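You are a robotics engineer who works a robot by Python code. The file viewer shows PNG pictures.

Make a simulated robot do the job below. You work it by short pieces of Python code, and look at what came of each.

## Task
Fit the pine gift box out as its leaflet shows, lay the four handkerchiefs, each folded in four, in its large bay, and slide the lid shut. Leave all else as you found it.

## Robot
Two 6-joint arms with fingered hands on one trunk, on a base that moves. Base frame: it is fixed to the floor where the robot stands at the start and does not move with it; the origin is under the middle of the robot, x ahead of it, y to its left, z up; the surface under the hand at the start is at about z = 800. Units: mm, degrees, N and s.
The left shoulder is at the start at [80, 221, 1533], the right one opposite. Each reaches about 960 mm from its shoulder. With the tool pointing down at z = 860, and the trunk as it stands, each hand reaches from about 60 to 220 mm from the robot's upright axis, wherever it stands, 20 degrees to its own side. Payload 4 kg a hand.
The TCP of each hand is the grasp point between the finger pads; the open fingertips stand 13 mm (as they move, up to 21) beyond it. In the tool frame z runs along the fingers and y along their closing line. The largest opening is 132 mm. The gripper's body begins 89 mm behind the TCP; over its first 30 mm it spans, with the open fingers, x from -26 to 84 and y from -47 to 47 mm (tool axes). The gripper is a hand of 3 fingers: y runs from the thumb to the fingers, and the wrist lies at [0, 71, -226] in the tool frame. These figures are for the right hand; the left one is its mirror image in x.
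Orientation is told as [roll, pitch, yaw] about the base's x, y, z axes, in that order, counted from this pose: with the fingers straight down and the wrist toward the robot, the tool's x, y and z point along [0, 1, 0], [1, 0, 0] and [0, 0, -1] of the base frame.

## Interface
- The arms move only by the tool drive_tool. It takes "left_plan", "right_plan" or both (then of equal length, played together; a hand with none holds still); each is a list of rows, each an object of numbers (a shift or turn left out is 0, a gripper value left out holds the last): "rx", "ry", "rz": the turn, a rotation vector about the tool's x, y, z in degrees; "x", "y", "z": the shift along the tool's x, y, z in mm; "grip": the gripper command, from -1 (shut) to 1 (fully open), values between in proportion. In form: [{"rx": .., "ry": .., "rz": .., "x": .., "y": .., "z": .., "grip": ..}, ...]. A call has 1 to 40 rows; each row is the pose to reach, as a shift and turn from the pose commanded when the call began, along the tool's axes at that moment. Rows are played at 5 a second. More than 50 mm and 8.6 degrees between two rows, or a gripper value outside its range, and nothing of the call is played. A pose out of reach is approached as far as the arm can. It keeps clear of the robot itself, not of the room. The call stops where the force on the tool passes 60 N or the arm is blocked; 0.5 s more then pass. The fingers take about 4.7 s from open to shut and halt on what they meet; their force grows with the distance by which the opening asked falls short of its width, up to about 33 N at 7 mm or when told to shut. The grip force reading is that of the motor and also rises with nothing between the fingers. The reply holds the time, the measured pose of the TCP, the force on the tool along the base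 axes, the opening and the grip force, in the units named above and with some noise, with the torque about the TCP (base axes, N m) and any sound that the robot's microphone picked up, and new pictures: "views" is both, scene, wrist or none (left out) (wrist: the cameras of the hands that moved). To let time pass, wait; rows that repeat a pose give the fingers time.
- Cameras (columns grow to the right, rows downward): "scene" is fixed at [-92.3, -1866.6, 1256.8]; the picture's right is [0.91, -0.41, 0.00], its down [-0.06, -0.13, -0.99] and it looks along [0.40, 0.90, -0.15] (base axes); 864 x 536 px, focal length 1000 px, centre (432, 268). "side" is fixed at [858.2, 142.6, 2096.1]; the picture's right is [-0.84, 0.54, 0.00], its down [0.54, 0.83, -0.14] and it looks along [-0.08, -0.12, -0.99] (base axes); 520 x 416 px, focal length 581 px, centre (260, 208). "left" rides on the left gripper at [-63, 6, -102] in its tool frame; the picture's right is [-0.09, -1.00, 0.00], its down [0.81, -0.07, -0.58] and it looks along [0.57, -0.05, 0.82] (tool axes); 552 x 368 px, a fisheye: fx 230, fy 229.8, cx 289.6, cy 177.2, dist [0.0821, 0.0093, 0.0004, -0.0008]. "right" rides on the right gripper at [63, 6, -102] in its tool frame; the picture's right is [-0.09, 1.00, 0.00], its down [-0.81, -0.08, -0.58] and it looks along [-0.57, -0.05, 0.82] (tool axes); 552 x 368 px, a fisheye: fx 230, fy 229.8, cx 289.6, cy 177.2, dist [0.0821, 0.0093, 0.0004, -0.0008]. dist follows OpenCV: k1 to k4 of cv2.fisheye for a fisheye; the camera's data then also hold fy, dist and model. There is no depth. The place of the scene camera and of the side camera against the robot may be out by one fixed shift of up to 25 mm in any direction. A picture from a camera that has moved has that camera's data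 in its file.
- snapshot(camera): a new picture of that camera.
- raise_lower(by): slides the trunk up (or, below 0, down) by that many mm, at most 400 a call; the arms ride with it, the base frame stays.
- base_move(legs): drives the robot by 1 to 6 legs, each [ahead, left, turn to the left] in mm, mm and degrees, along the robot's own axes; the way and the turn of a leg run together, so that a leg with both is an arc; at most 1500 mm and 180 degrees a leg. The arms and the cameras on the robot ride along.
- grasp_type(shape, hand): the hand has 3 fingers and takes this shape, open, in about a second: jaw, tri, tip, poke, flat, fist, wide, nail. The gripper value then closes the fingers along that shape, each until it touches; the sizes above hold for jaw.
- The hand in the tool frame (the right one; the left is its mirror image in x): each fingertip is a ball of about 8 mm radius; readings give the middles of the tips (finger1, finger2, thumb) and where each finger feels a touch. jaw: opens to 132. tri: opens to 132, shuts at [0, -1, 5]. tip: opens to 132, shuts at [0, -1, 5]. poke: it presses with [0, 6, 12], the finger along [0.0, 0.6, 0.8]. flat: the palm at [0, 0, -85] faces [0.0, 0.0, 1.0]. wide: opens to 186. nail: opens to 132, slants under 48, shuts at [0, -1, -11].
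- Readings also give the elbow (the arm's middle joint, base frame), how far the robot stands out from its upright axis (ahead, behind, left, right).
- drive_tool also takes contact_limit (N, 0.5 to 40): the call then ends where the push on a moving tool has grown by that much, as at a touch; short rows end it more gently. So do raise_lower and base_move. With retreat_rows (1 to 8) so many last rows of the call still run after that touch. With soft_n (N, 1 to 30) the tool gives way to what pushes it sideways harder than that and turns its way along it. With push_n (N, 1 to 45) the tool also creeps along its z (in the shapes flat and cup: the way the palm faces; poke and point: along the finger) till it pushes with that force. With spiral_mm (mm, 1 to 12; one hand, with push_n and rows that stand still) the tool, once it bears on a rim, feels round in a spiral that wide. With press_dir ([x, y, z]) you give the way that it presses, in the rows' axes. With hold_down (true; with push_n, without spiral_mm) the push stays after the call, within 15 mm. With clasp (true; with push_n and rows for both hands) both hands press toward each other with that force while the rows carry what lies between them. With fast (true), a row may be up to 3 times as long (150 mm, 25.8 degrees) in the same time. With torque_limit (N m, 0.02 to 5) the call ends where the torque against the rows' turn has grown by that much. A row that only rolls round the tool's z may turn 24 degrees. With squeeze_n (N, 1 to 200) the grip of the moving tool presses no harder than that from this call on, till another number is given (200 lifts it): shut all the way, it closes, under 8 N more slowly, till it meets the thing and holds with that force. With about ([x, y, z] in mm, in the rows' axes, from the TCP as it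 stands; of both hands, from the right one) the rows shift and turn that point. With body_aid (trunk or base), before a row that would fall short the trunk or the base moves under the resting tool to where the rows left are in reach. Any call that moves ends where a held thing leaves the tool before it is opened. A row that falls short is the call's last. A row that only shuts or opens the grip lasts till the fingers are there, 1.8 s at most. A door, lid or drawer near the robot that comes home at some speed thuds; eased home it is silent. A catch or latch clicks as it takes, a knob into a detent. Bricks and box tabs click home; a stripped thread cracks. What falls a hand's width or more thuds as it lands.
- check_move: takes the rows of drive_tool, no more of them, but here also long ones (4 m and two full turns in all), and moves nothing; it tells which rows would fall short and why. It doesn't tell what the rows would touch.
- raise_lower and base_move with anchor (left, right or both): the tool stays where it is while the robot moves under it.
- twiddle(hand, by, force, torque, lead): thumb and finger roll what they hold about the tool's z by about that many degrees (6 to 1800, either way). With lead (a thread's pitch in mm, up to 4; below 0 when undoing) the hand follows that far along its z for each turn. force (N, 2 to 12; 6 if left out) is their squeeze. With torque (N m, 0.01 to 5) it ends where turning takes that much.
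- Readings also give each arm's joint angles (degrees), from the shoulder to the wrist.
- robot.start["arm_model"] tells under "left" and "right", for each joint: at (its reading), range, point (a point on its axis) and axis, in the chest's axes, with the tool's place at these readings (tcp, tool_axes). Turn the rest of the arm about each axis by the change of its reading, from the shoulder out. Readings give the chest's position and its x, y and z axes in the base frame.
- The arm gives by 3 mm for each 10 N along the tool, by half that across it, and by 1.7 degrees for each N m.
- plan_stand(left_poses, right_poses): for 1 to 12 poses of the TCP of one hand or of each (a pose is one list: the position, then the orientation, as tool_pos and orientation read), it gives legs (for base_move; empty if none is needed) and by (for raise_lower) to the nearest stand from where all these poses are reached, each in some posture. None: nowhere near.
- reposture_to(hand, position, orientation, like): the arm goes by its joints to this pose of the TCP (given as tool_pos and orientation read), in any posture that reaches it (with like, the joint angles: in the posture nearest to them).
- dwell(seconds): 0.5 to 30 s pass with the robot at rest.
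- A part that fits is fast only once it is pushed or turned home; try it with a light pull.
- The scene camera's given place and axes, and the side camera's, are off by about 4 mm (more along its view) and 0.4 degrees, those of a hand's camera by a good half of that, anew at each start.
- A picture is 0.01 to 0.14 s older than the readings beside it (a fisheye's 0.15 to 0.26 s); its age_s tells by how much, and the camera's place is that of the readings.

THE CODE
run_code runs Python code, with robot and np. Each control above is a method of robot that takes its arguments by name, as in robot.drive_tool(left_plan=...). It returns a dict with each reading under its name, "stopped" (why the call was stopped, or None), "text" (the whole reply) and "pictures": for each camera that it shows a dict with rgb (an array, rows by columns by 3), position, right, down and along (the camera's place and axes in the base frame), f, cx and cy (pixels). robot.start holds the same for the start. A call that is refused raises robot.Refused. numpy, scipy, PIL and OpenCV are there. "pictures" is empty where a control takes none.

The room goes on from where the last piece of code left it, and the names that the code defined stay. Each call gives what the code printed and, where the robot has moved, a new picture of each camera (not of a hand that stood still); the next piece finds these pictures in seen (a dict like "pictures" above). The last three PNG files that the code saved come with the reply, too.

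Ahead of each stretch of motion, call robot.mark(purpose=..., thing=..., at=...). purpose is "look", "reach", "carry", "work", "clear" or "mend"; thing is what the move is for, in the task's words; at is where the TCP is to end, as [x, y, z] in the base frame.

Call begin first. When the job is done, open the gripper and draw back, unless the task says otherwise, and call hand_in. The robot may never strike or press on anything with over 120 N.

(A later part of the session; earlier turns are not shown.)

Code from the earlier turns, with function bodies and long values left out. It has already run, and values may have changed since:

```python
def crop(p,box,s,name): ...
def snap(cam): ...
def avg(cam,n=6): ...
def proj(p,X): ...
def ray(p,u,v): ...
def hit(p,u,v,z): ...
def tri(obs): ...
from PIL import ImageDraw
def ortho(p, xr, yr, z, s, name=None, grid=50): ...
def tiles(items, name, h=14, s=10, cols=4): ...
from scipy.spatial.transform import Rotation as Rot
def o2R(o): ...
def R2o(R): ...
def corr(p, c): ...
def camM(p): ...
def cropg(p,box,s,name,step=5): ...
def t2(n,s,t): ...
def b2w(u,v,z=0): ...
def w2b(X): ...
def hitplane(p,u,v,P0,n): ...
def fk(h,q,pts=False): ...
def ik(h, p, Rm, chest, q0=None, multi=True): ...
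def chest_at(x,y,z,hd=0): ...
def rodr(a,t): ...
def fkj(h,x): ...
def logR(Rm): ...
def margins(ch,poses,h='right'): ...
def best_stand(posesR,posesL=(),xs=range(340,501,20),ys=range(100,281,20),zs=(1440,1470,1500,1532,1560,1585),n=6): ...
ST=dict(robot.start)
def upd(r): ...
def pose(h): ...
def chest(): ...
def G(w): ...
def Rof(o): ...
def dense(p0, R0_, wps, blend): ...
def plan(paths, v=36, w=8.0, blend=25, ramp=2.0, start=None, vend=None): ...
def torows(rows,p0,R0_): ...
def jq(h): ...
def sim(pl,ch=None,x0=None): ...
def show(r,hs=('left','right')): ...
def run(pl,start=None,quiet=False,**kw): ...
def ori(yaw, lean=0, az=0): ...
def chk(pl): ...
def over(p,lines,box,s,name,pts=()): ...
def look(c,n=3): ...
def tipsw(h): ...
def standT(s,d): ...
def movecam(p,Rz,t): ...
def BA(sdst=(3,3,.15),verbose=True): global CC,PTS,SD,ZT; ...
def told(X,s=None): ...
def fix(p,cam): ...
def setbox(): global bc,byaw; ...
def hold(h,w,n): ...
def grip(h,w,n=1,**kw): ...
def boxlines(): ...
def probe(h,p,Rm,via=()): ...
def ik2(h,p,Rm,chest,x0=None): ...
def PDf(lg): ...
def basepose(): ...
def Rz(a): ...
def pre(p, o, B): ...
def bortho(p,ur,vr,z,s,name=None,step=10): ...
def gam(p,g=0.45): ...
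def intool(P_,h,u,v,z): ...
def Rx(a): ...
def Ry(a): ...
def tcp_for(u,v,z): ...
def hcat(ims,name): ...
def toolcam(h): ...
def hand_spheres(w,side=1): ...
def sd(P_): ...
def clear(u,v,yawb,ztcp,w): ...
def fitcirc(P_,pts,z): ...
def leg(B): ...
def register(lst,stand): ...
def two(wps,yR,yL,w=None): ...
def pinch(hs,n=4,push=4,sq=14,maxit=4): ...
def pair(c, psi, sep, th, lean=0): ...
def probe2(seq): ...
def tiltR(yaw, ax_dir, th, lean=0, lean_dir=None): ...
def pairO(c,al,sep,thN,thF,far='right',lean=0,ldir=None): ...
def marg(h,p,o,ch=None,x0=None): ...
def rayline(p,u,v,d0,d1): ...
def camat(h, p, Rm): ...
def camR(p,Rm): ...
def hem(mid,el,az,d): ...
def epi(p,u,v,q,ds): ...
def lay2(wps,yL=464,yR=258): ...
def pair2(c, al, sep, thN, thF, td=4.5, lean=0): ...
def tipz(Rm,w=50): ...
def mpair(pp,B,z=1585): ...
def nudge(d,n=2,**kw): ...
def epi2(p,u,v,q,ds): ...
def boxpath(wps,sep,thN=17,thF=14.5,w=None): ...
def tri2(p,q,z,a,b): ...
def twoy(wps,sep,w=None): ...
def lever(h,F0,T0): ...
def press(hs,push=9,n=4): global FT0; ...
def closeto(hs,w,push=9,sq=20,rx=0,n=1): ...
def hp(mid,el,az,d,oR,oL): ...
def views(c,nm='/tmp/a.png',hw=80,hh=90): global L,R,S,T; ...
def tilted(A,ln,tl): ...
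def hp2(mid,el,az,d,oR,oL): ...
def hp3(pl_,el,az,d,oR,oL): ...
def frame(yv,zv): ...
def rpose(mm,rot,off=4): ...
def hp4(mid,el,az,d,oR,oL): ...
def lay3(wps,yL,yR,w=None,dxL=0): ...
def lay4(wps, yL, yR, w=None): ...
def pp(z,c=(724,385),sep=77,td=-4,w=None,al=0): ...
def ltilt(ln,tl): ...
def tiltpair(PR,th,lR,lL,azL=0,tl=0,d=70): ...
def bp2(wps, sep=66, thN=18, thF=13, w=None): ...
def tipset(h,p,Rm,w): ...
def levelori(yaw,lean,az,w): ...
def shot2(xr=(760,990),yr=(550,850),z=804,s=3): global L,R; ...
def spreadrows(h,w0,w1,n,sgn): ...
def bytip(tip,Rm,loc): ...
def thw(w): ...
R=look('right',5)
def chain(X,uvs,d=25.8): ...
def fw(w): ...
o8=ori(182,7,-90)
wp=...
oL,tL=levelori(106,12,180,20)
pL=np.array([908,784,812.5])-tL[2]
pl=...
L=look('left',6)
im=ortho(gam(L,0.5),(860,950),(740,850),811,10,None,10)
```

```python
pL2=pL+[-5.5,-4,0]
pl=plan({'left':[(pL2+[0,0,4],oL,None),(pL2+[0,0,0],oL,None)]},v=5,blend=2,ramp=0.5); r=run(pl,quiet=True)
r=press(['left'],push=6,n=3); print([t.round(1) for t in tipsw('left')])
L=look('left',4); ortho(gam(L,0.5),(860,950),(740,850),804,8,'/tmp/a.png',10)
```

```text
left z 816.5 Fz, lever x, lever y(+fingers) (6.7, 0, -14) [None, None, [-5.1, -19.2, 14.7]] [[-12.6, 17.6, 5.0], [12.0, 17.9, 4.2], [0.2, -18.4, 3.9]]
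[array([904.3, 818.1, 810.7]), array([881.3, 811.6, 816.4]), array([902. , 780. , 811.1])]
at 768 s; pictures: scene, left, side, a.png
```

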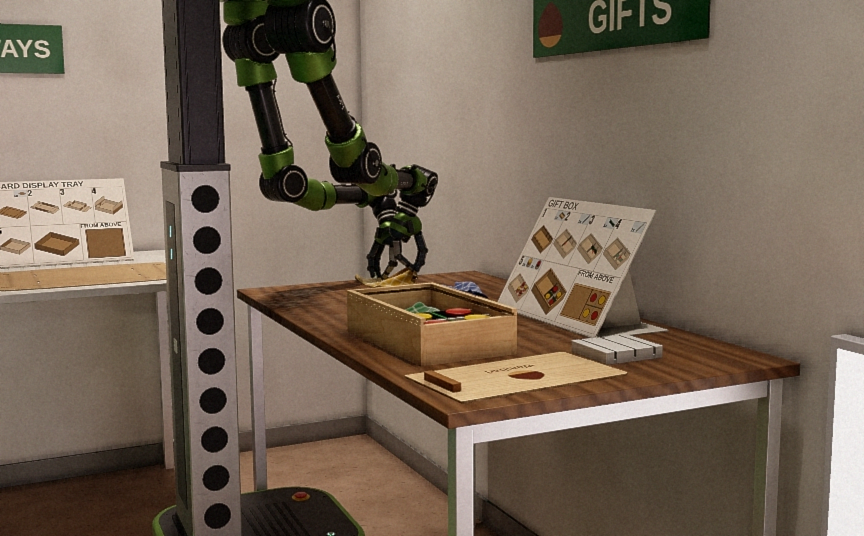

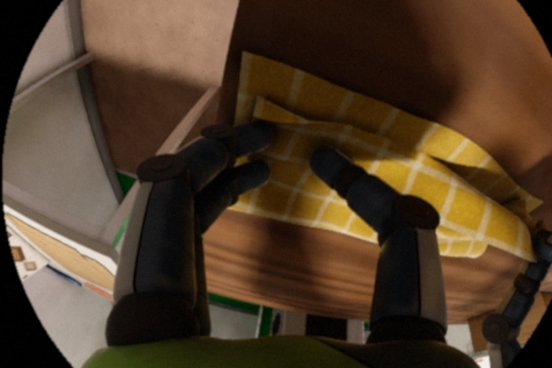

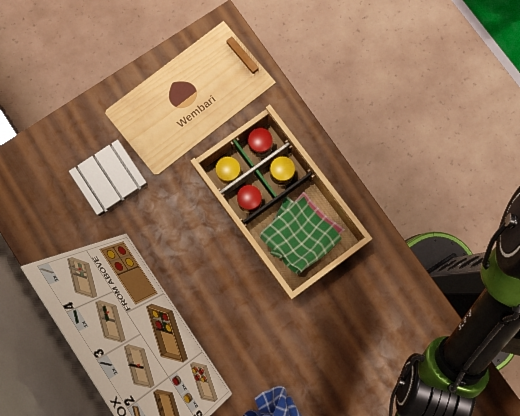

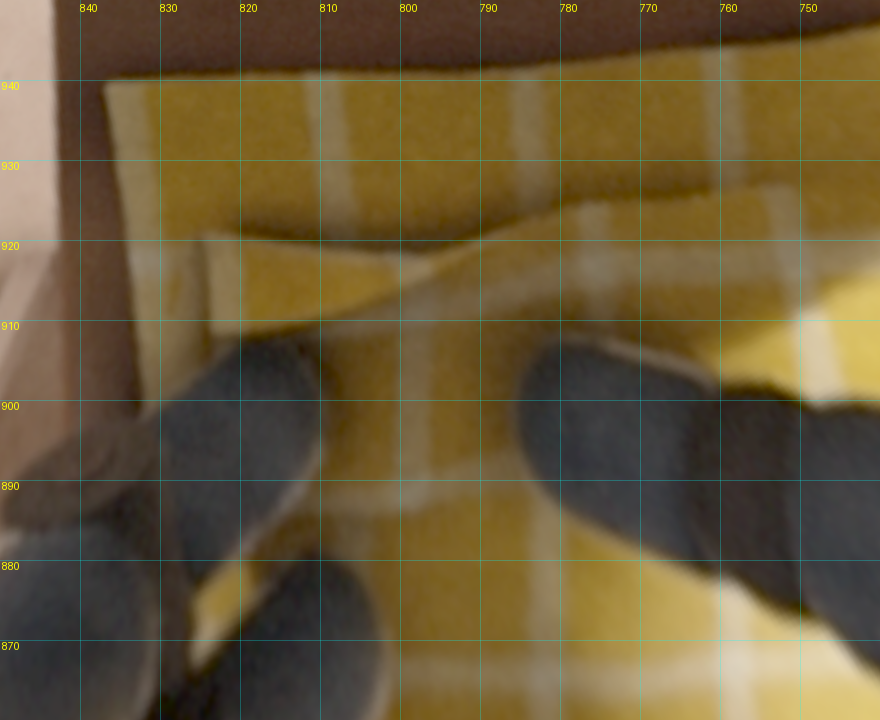

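```python
oL2=oL@Rot.from_rotvec([np.radians(1.3),0,0]).as_matrix()
pL3=pL2+[-9,0,0]
pl=plan({'left':[(pL2+[-1,0,8],oL,None),(pL3+[0,0,8],oL2,None),(pL3+[0,0,-0.5],oL2,None)]},v=7,blend=3,ramp=0.5); r=run(pl,quiet=True)
r=press(['left'],push=6,n=3); print([t.round(1) for t in tipsw('left')])
L=look('left',4); ortho(gam(L,0.5),(860,950),(740,850),804,8,'/tmp/a.png',10)
```

```text
left z 816.4 Fz, lever x, lever y(+fingers) (5.4, -2, -6) [None, None, [-4.9, -19.7, 15.2]] [[-12.2, 17.4, 5.0], [12.0, 17.9, 4.2], [0.2, -18.4, 3.9]]
[array([894.3, 817.9, 810.2]), array([871.6, 811.8, 815.8]), array([892.4, 780.1, 811.4])]
at 770 s; pictures: scene, left, side, a.png
```

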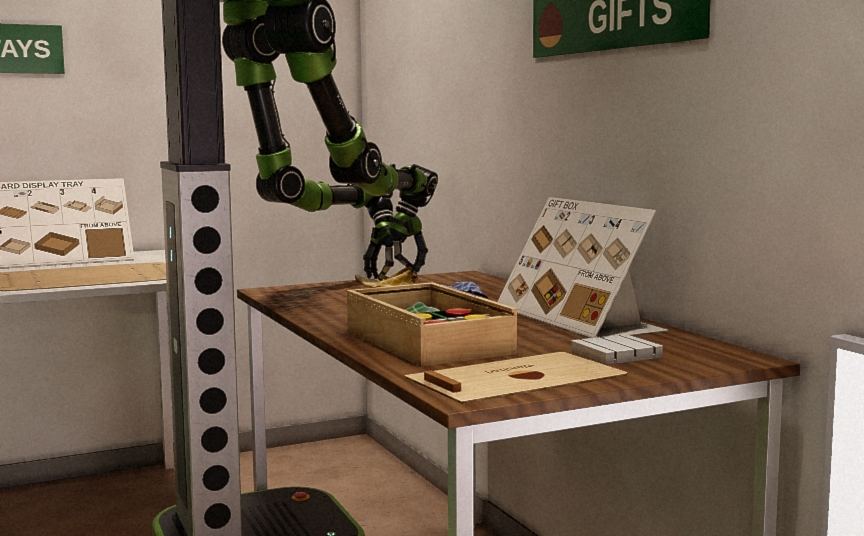

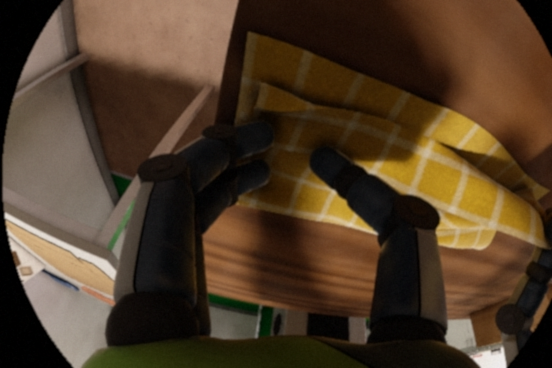

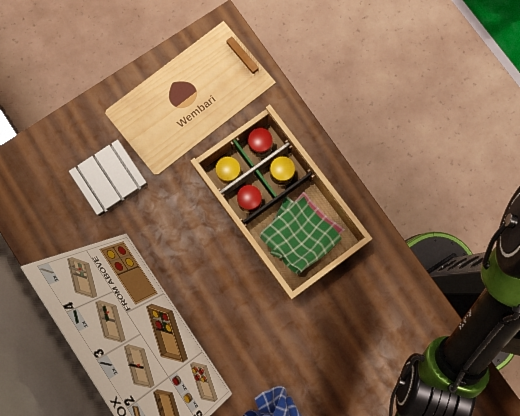

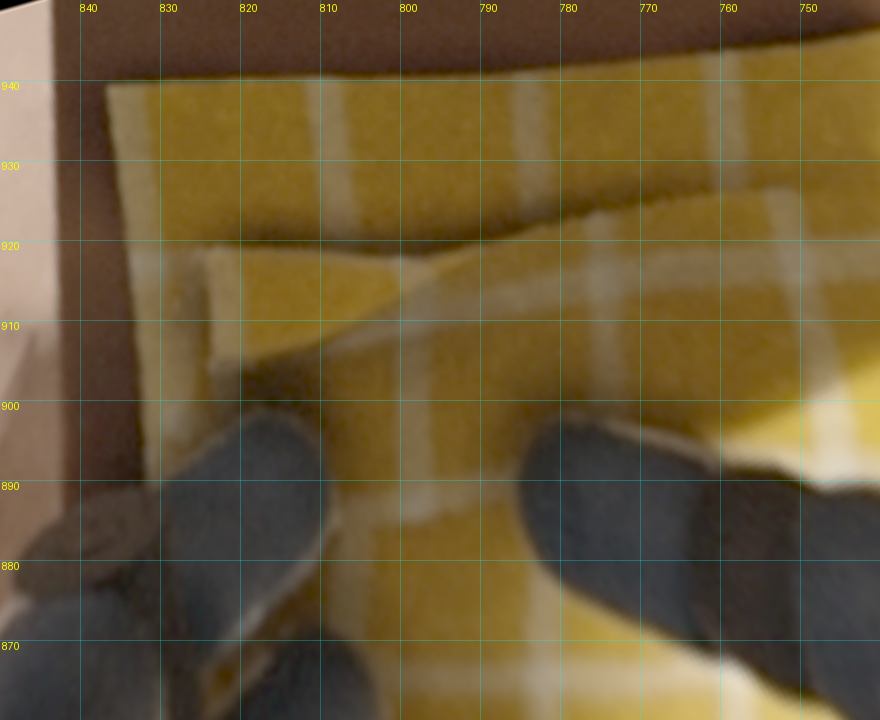

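```python
r=closeto(['left'],0,6,16,n=4)
if ST['left_finger_force']<8: r=closeto(['left'],0,6,16,n=3)
L=look('left',4); hcat([ortho(gam(L,0.5),(850,950),(740,850),804,8,None,10),cropg(gam(L,0.5),(200,40,400,240),4,None,10)],'/tmp/a.png')
```

```text
left z 817.0 w 0.0 gf 16.3 (3.0, -8, 1) None [[-12.3, 7.1, 5.2], [11.6, 3.4, 5.8], [0.4, -1.5, 3.4]]
at 772 s; pictures: scene, left, side, a.png
```

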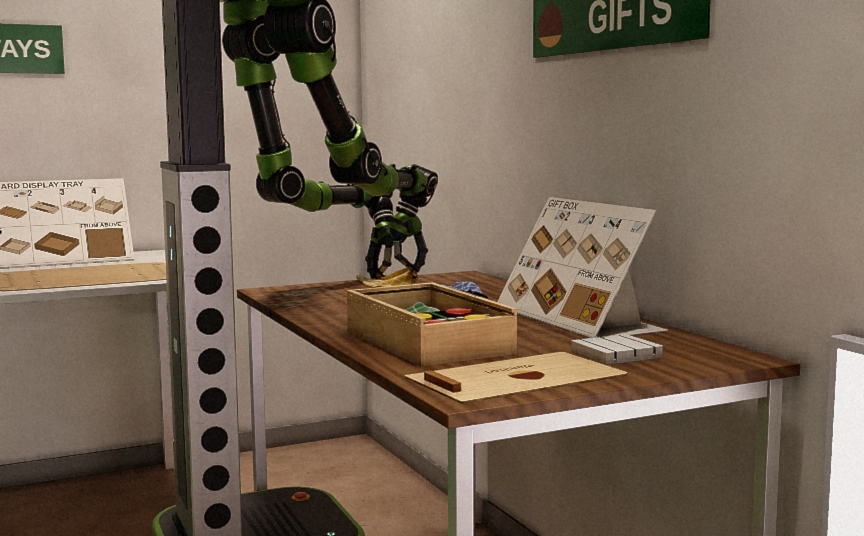

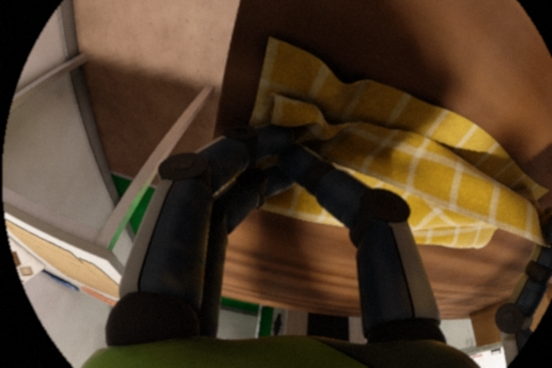

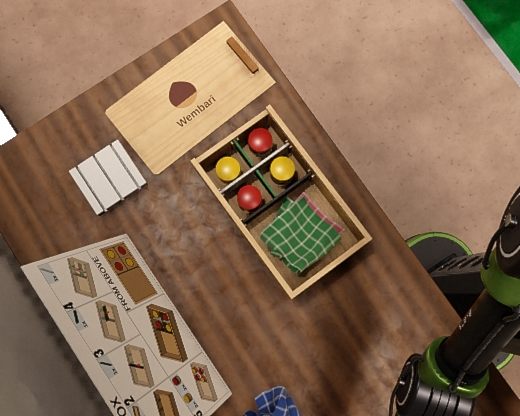

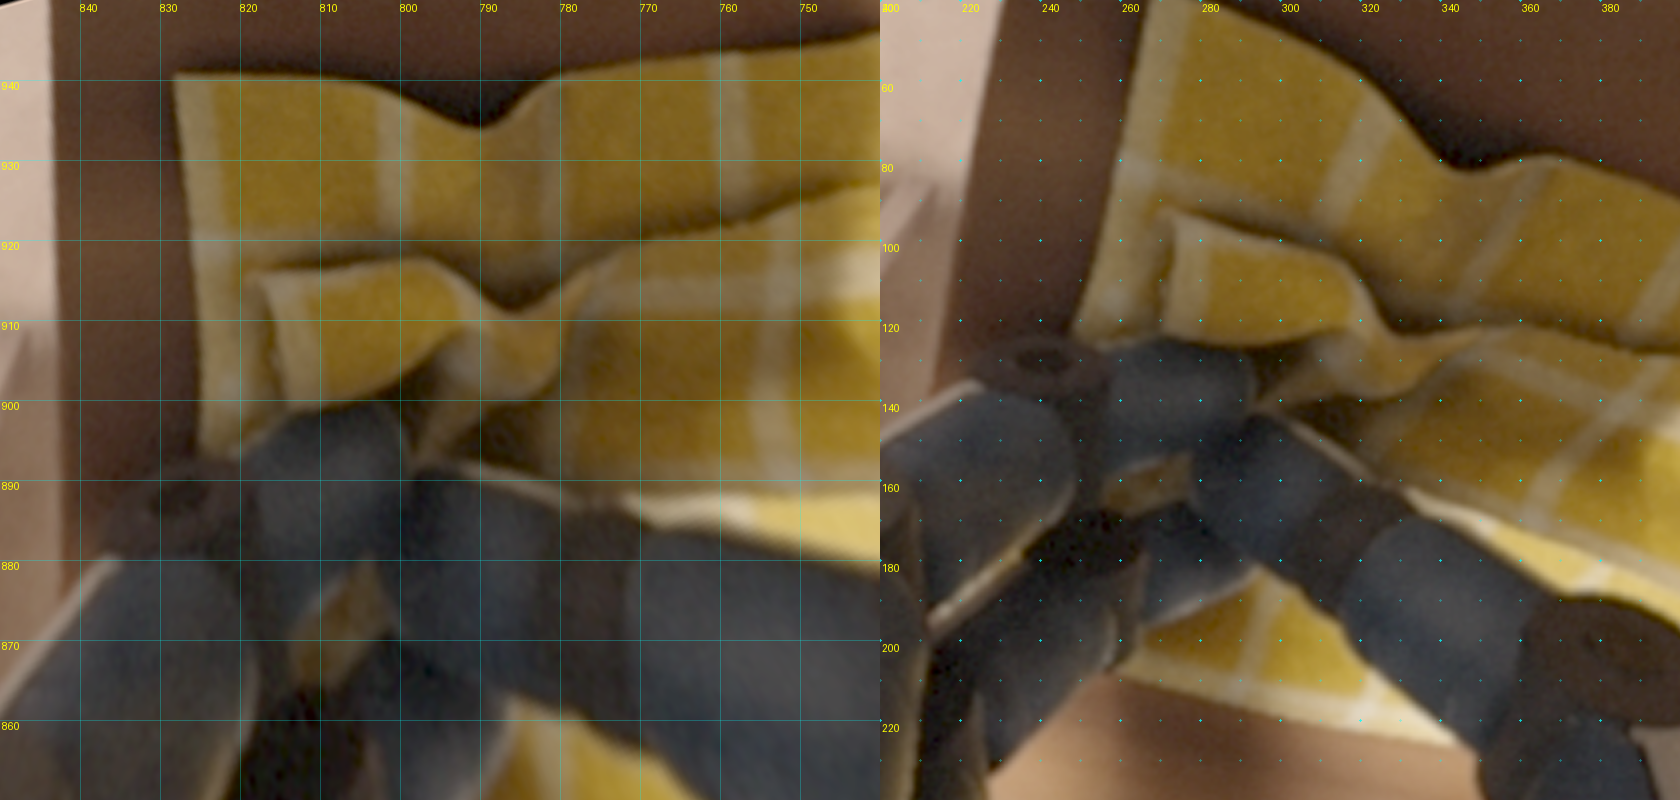

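```python
p0,R0=pose('left')
pl=plan({'left':[(p0+[2,0,18],R0,None),(p0+[14,0,52],R0,None)],'right':[((938,634,861),ori(-2,12,0),None),((936,634,868),ori(-2,13,0),None)]},v=[6,10])
if chk(pl):
    r=run(pl); print(ST['left_fingertips'],ST['right_fingertips']); shot2()
```

```text
left 9 rows; margins [13, 12, 11, 10, 10, 8, 7, 7, 6] end [  20.    8.   89.   37. -107.   98.] max dj 1
right 9 rows; margins [7, 7, 7, 7, 6, 6, 6, 6, 5] end [ -40.   30.   58.   19. -108.   44.] max dj 2
every row is in reach
t 774.4 stopped: None
  left [902.9, 798.1, 866.6] [11.6, -3.7, 105.4] F [-0.2, 0.4, -0.1] T [-0.08, -0.03, 0.01] w 0.0 gf 15.6
  right [936.4, 633.9, 867.8] [0.7, -12.5, -2.0] F [-1.5, -0.8, -0.4] T [0.1, -0.24, -0.03] w 0.0 gf 18.1
   | left joints allow a turn about the tool's z of: [10.0, -70.0]
   | right joints allow a turn about the tool's z of: [120.0, -220.0]
   | stops so far: 1
[[-12.3, 7.1, 5.2], [11.6, 3.4, 5.8], [0.4, -1.5, 3.4]] [[12.1, 2.6, 4.9], [-11.6, 3.8, 5.2], [0.4, -4.3, 3.6]]
at 775 s; pictures: scene, right, left, side, a.png, b.png
```

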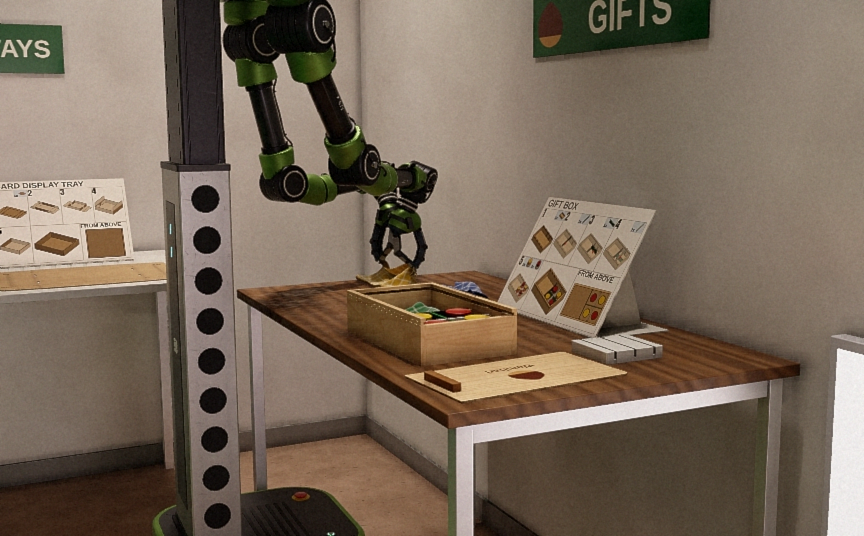

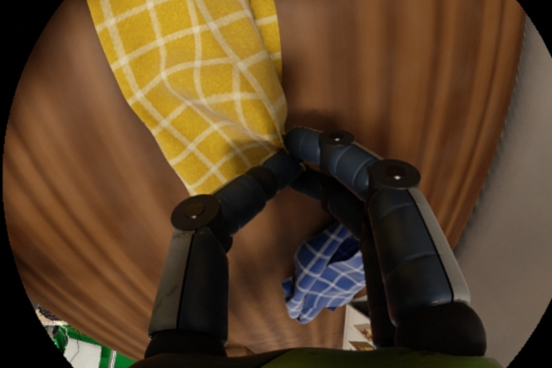

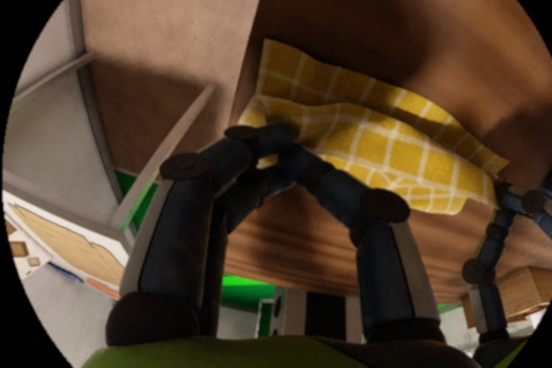

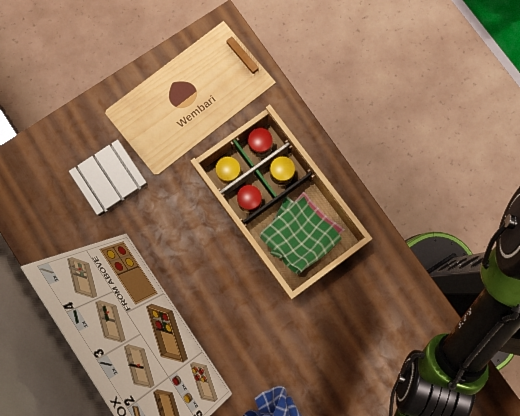

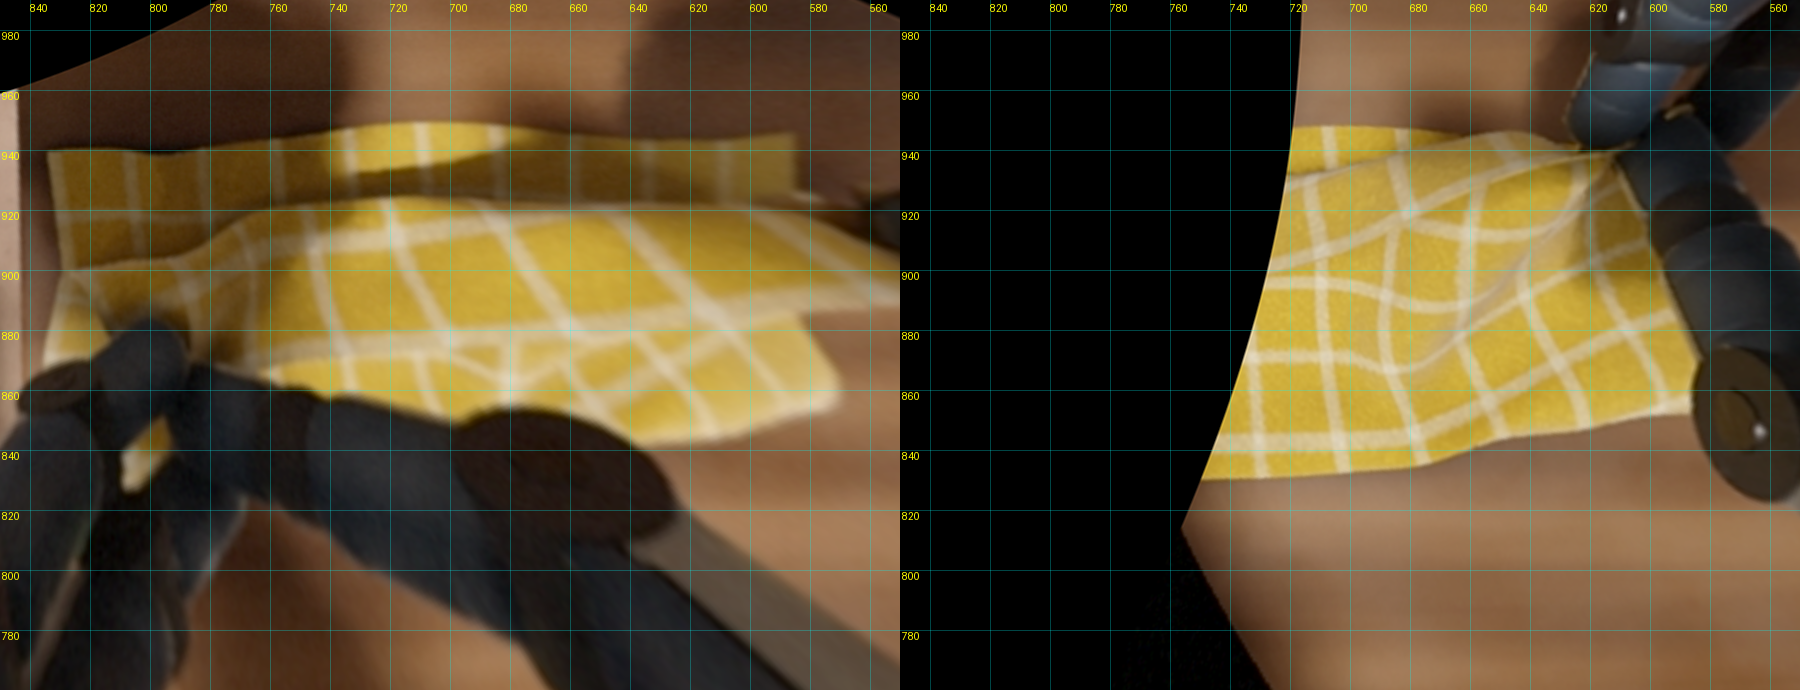

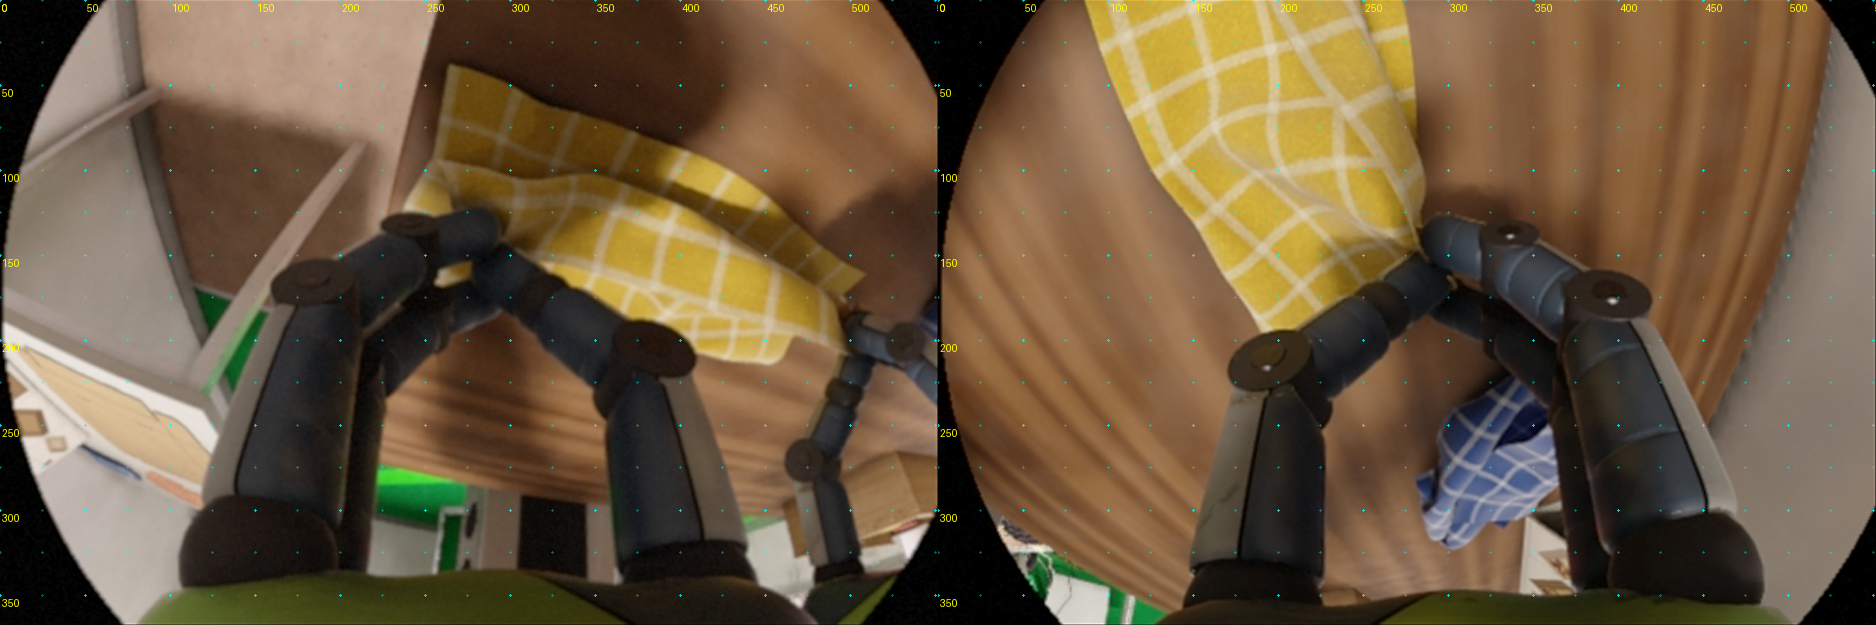

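```python
for ln in (12,5,0): print('L',ln,[marg('left',p,ori(yw,ln,180)@Rot.from_rotvec([np.radians(2),0,0]).as_matrix()) for p,yw in (((875,802,905),106),((850,802,925),106),((850,802,925),120),((935,804,826),106))])
for ln in (14,20,26): print('R',ln,[marg('right',p,ori(yw,ln,0)) for p,yw in (((893,626,905),-2),((865,626,925),-2),((865,626,925),-20))])
```

```text
L 12 [0, -4, 4, 14]
L 5 [3, 0, 8, 17]
L 0 [6, 2, 12, 19]
R 14 [-3, -7, 2]
R 20 [0, -4, 5]
R 26 [4, 0, 9]
at 775 s; pictures: none, as the robot has not moved
```

```python
rx2=Rot.from_rotvec([np.radians(3),0,0]).as_matrix()
pl=plan({'left':[((885,801,900),ori(113,6,180)@rx2,None),((858,802,924),ori(120,2,180)@rx2,None)],'right':[((908,631,900),ori(-9,19,0),None),((876,629,925),ori(-17,23,0),None)]},v=14)
if chk(pl):
    r=run(pl); print(ST['left_fingertips'],ST['right_fingertips']); shot2()
    S=look('scene'); c1=np.ravel(proj(S,np.array([880,700,860.])))
    cropg(gam(S,0.7),(c1[0]-45,c1[1]-45,c1[0]+45,c1[1]+30),10,'/tmp/c.png',5)
```

```text
left 8 rows; margins [7, 7, 8, 8, 9, 10, 11, 11] end [  28.   -6.  113.   43. -102.  105.] max dj 4
right 8 rows; margins [5, 4, 4, 4, 4, 5, 5, 6] end [ -46.   14.   91.   20. -107.   66.] max dj 7
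every row is in reach
t 776.6 stopped: None
  left [857.3, 801.4, 923.4] [1.8, 1.9, 120.2] F [0.5, 0.0, -0.4] T [-0.01, 0.08, -0.03] w 0.0 gf 16.4
  right [875.6, 628.8, 924.8] [6.8, -22.1, -18.3] F [-0.2, -2.2, -0.6] T [0.28, -0.07, 0.05] w 0.0 gf 17.8
   | left joints allow a turn about the tool's z of: [20.0, -70.0]
   | right joints allow a turn about the tool's z of: [100.0, -10.0]
   | stops so far: 1
[[-12.3, 7.1, 5.2], [11.6, 3.4, 5.8], [-0.7, -0.8, 3.2]] [[12.1, 2.6, 4.9], [-12.0, 2.5, 5.3], [0.4, -4.3, 3.6]]
at 777 s; pictures: scene, right, left, side, a.png, b.png, c.png
```

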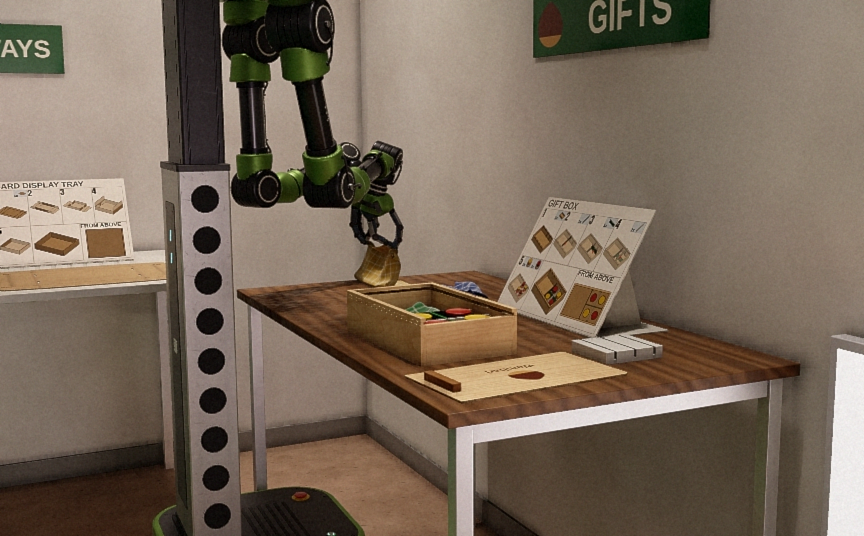

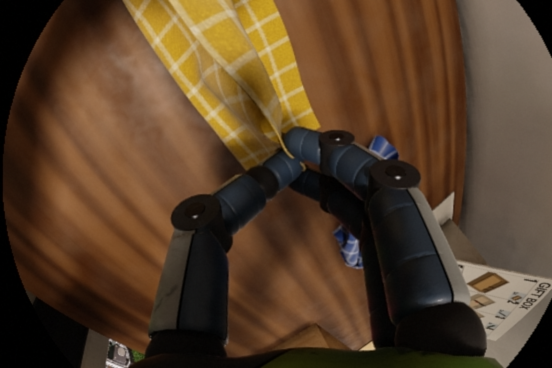

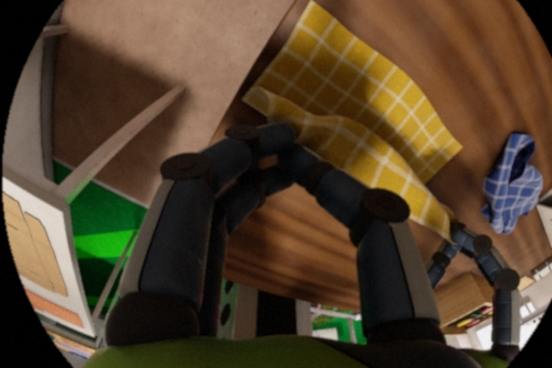

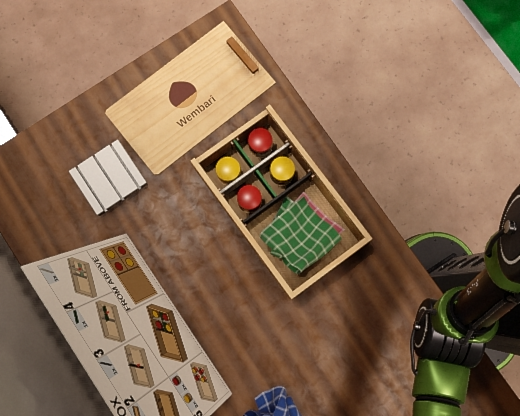

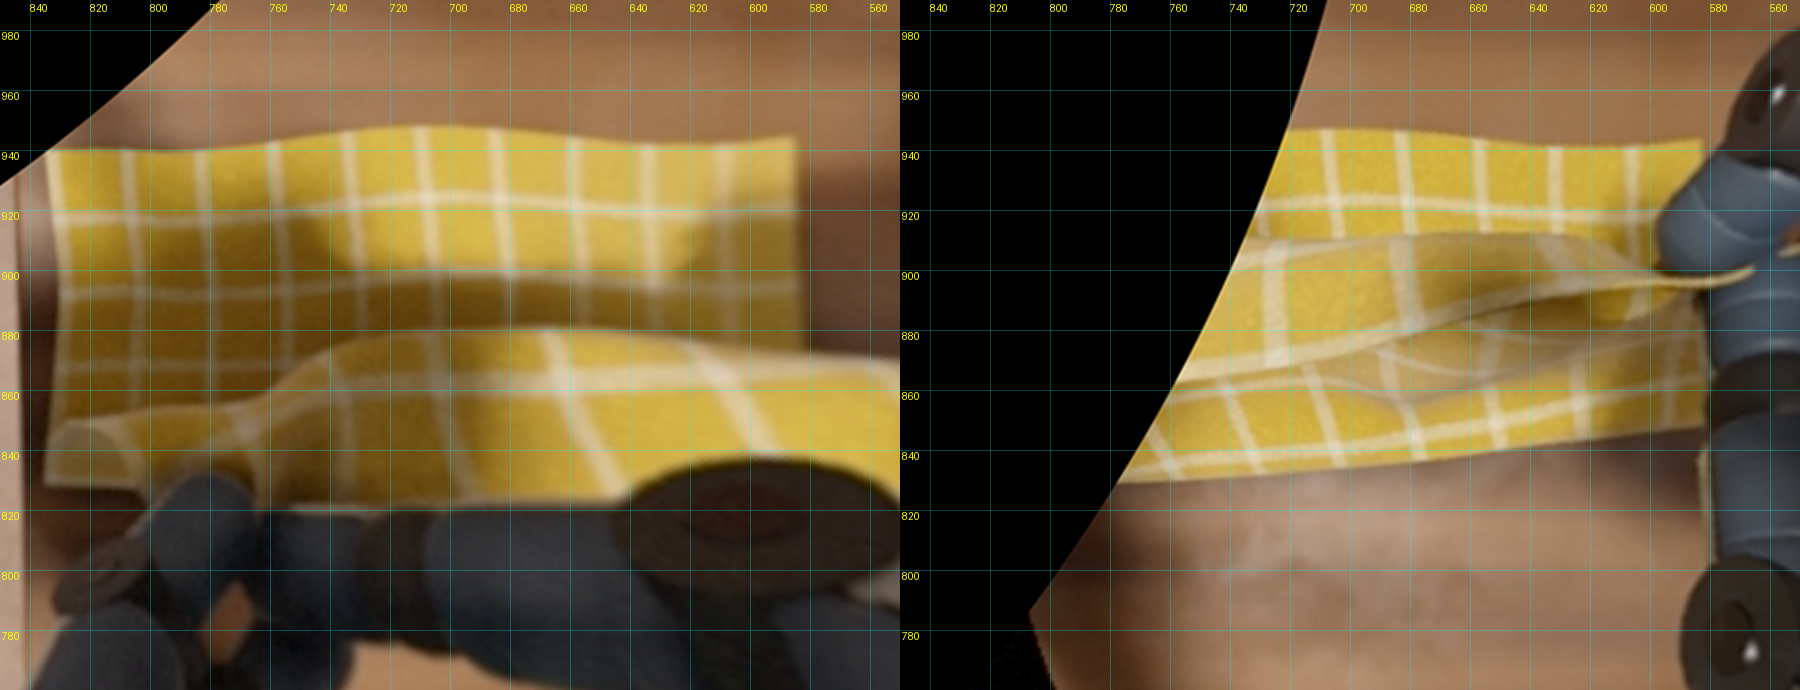

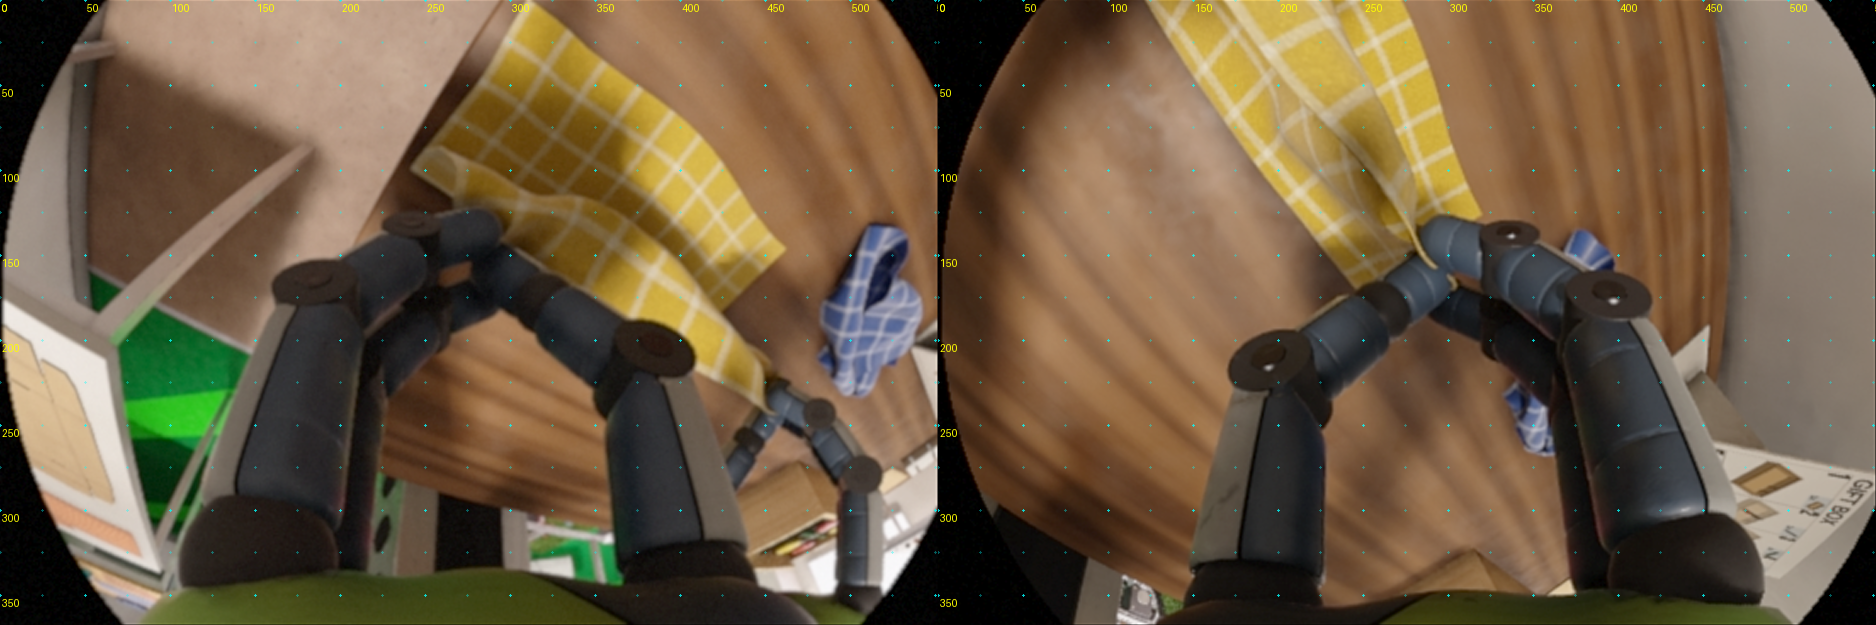

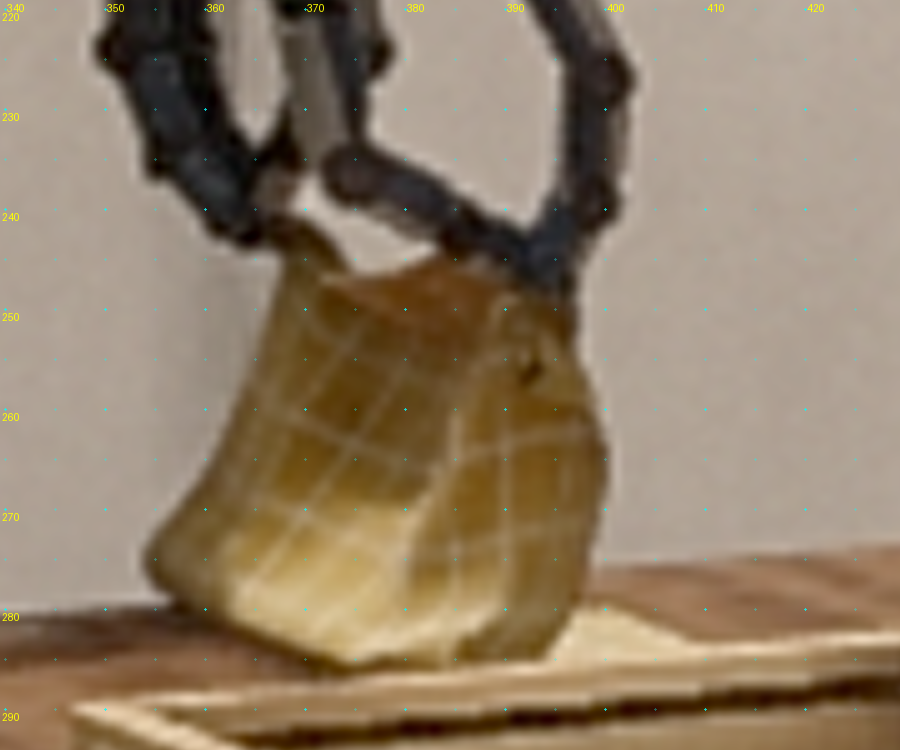

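```python
tl=tipsw('left'); tr=tipsw('right'); PL=(tl[0]+tl[2])/2; PR=(tr[0]+tr[2])/2; print(PL,PR,np.linalg.norm(PL-PR))
def overlay(p,box,s,pts):
    im=cropg(gam(p,0.6),box,s,None,10); d=ImageDraw.Draw(im)
    for X in pts:
        u,v=np.ravel(proj(p,X)); x,y=(u-box[0])*s,(v-box[1])*s; d.ellipse([x-3,y-3,x+3,y+3],fill=(255,0,0))
    return im
pts=[PL+(PR-PL)*t for t in np.linspace(0,1,14)]
hcat([overlay(L,(220,40,500,270),3.6,pts),overlay(R,(110,0,330,200),4,pts)],'/tmp/a.png')
overlay(S,(340,220,420,295),12,pts).save('/tmp/b.png')
```

```text
[861.29 807.2  918.9 ] [878.2  635.01 921.26] 173.03491758028122
at 777 s; pictures: a.png, b.png
```

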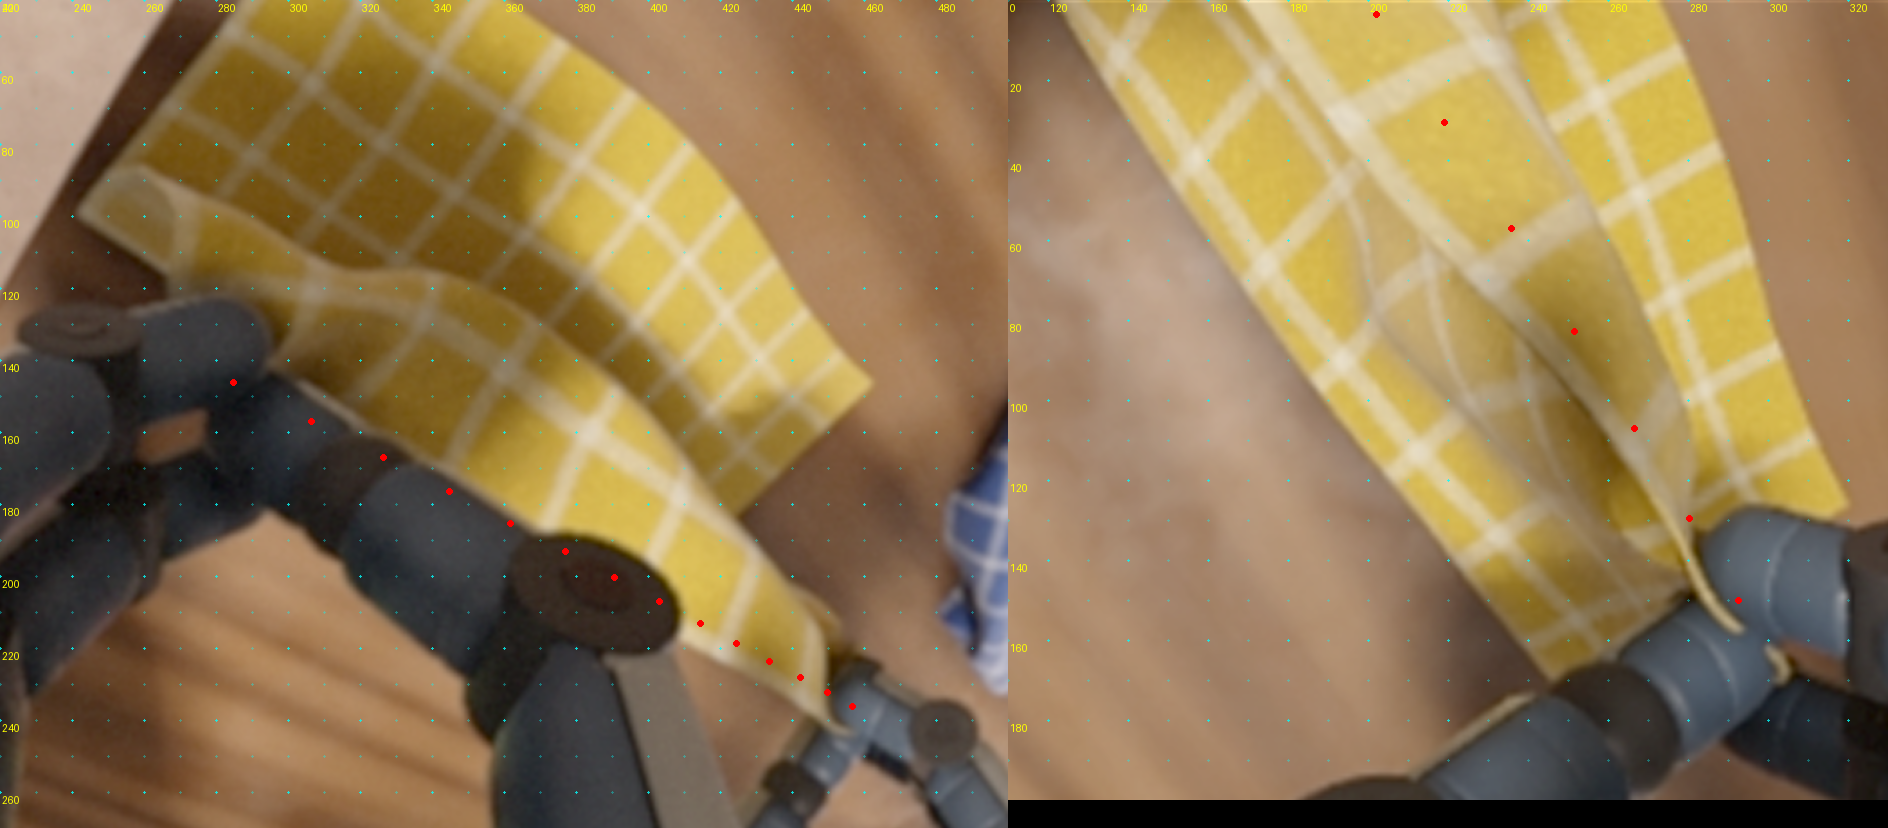

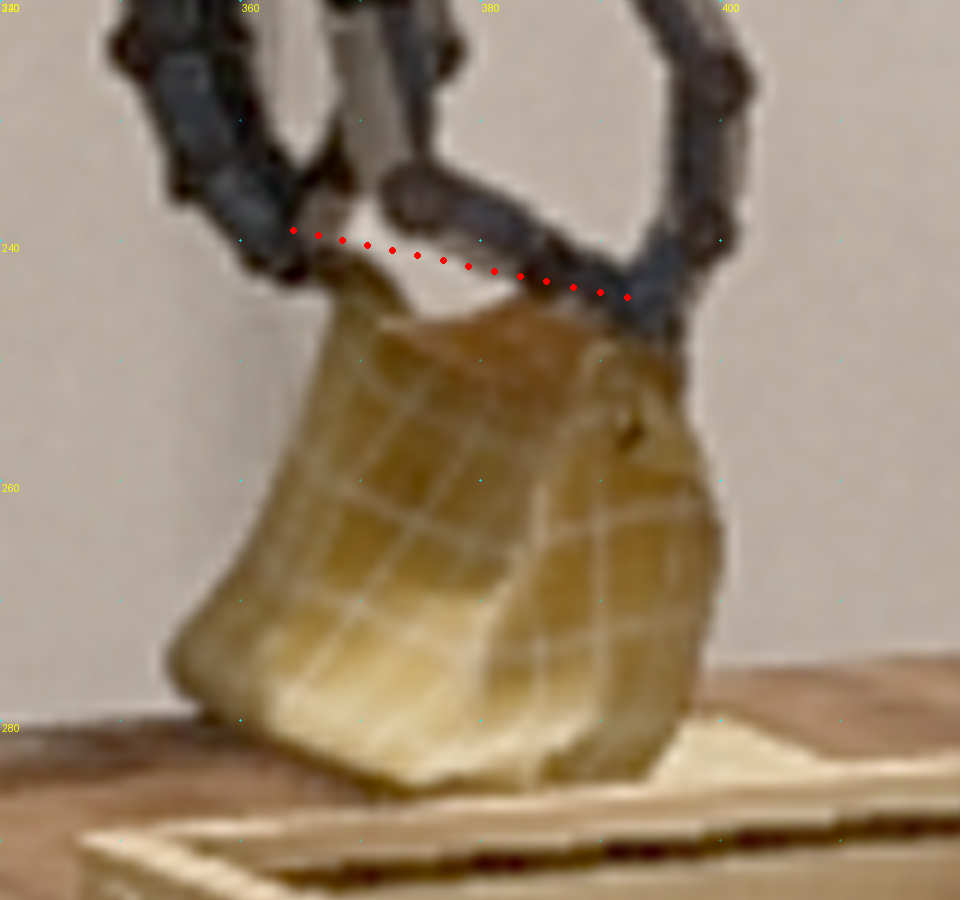

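```python
robot.mark(purpose='work',thing='yellow handkerchief',at=[935,631,823])
pl=plan({'left':[((893,803,897),ori(116,8,180)@rx2,None),((920,803.5,858),ori(110,18,180)@rx2,None),((934,803.5,826),ori(104,27,180)@rx2,None)],
         'right':[((904,626.5,897),ori(-10,17,0),None),((926,626,858),ori(-5,10,0),None),((936,626,824),ori(-2,5,0),None)]},v=[14,13,10],w=4)
if chk(pl):
    r=run(pl); print(ST['left_fingertips'],ST['right_fingertips']); shot2()
    tl=tipsw('left'); tr=tipsw('right'); PL=(tl[0]+tl[2])/2; PR=(tr[0]+tr[2])/2; print(PL,PR,np.linalg.norm(PL-PR))
```

```text
left 13 rows; margins [11, 11, 10, 10, 9, 9, 8, 8, 8, 8, 8, 9, 9] end [  19.   25.   54.   36. -104.   96.] max dj 7
right 13 rows; margins [5, 5, 4, 4, 4, 4, 4, 5, 7, 8, 10, 12, 13] end [ -37.   39.   33.   22. -100.   37.] max dj 7
every row is in reach
t 780.1 stopped: None
  left [934.7, 803.9, 826.4] [26.1, -3.4, 103.8] F [-1.3, 1.0, 0.7] T [-0.13, -0.22, 0.13] w 0.0 gf 15.8
  right [936.2, 626.1, 823.7] [0.4, -5.3, -1.8] F [-1.1, 0.2, 0.3] T [-0.05, -0.18, -0.03] w 0.0 gf 18.2
   | left joints allow a turn about the tool's z of: [30.0, -80.0]
   | right joints allow a turn about the tool's z of: [130.0, -220.0]
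   | stops so far: 1
[[-12.3, 7.1, 5.2], [11.6, 3.4, 5.8], [-0.7, -0.8, 3.2]] [[12.1, 2.6, 4.9], [-11.7, 3.1, 5.1], [0.4, -4.3, 3.6]]
[937.73 808.29 819.97] [935.94 632.39 819.43] 175.90635504381294
at 780 s; pictures: scene, right, left, side, a.png, b.png
```

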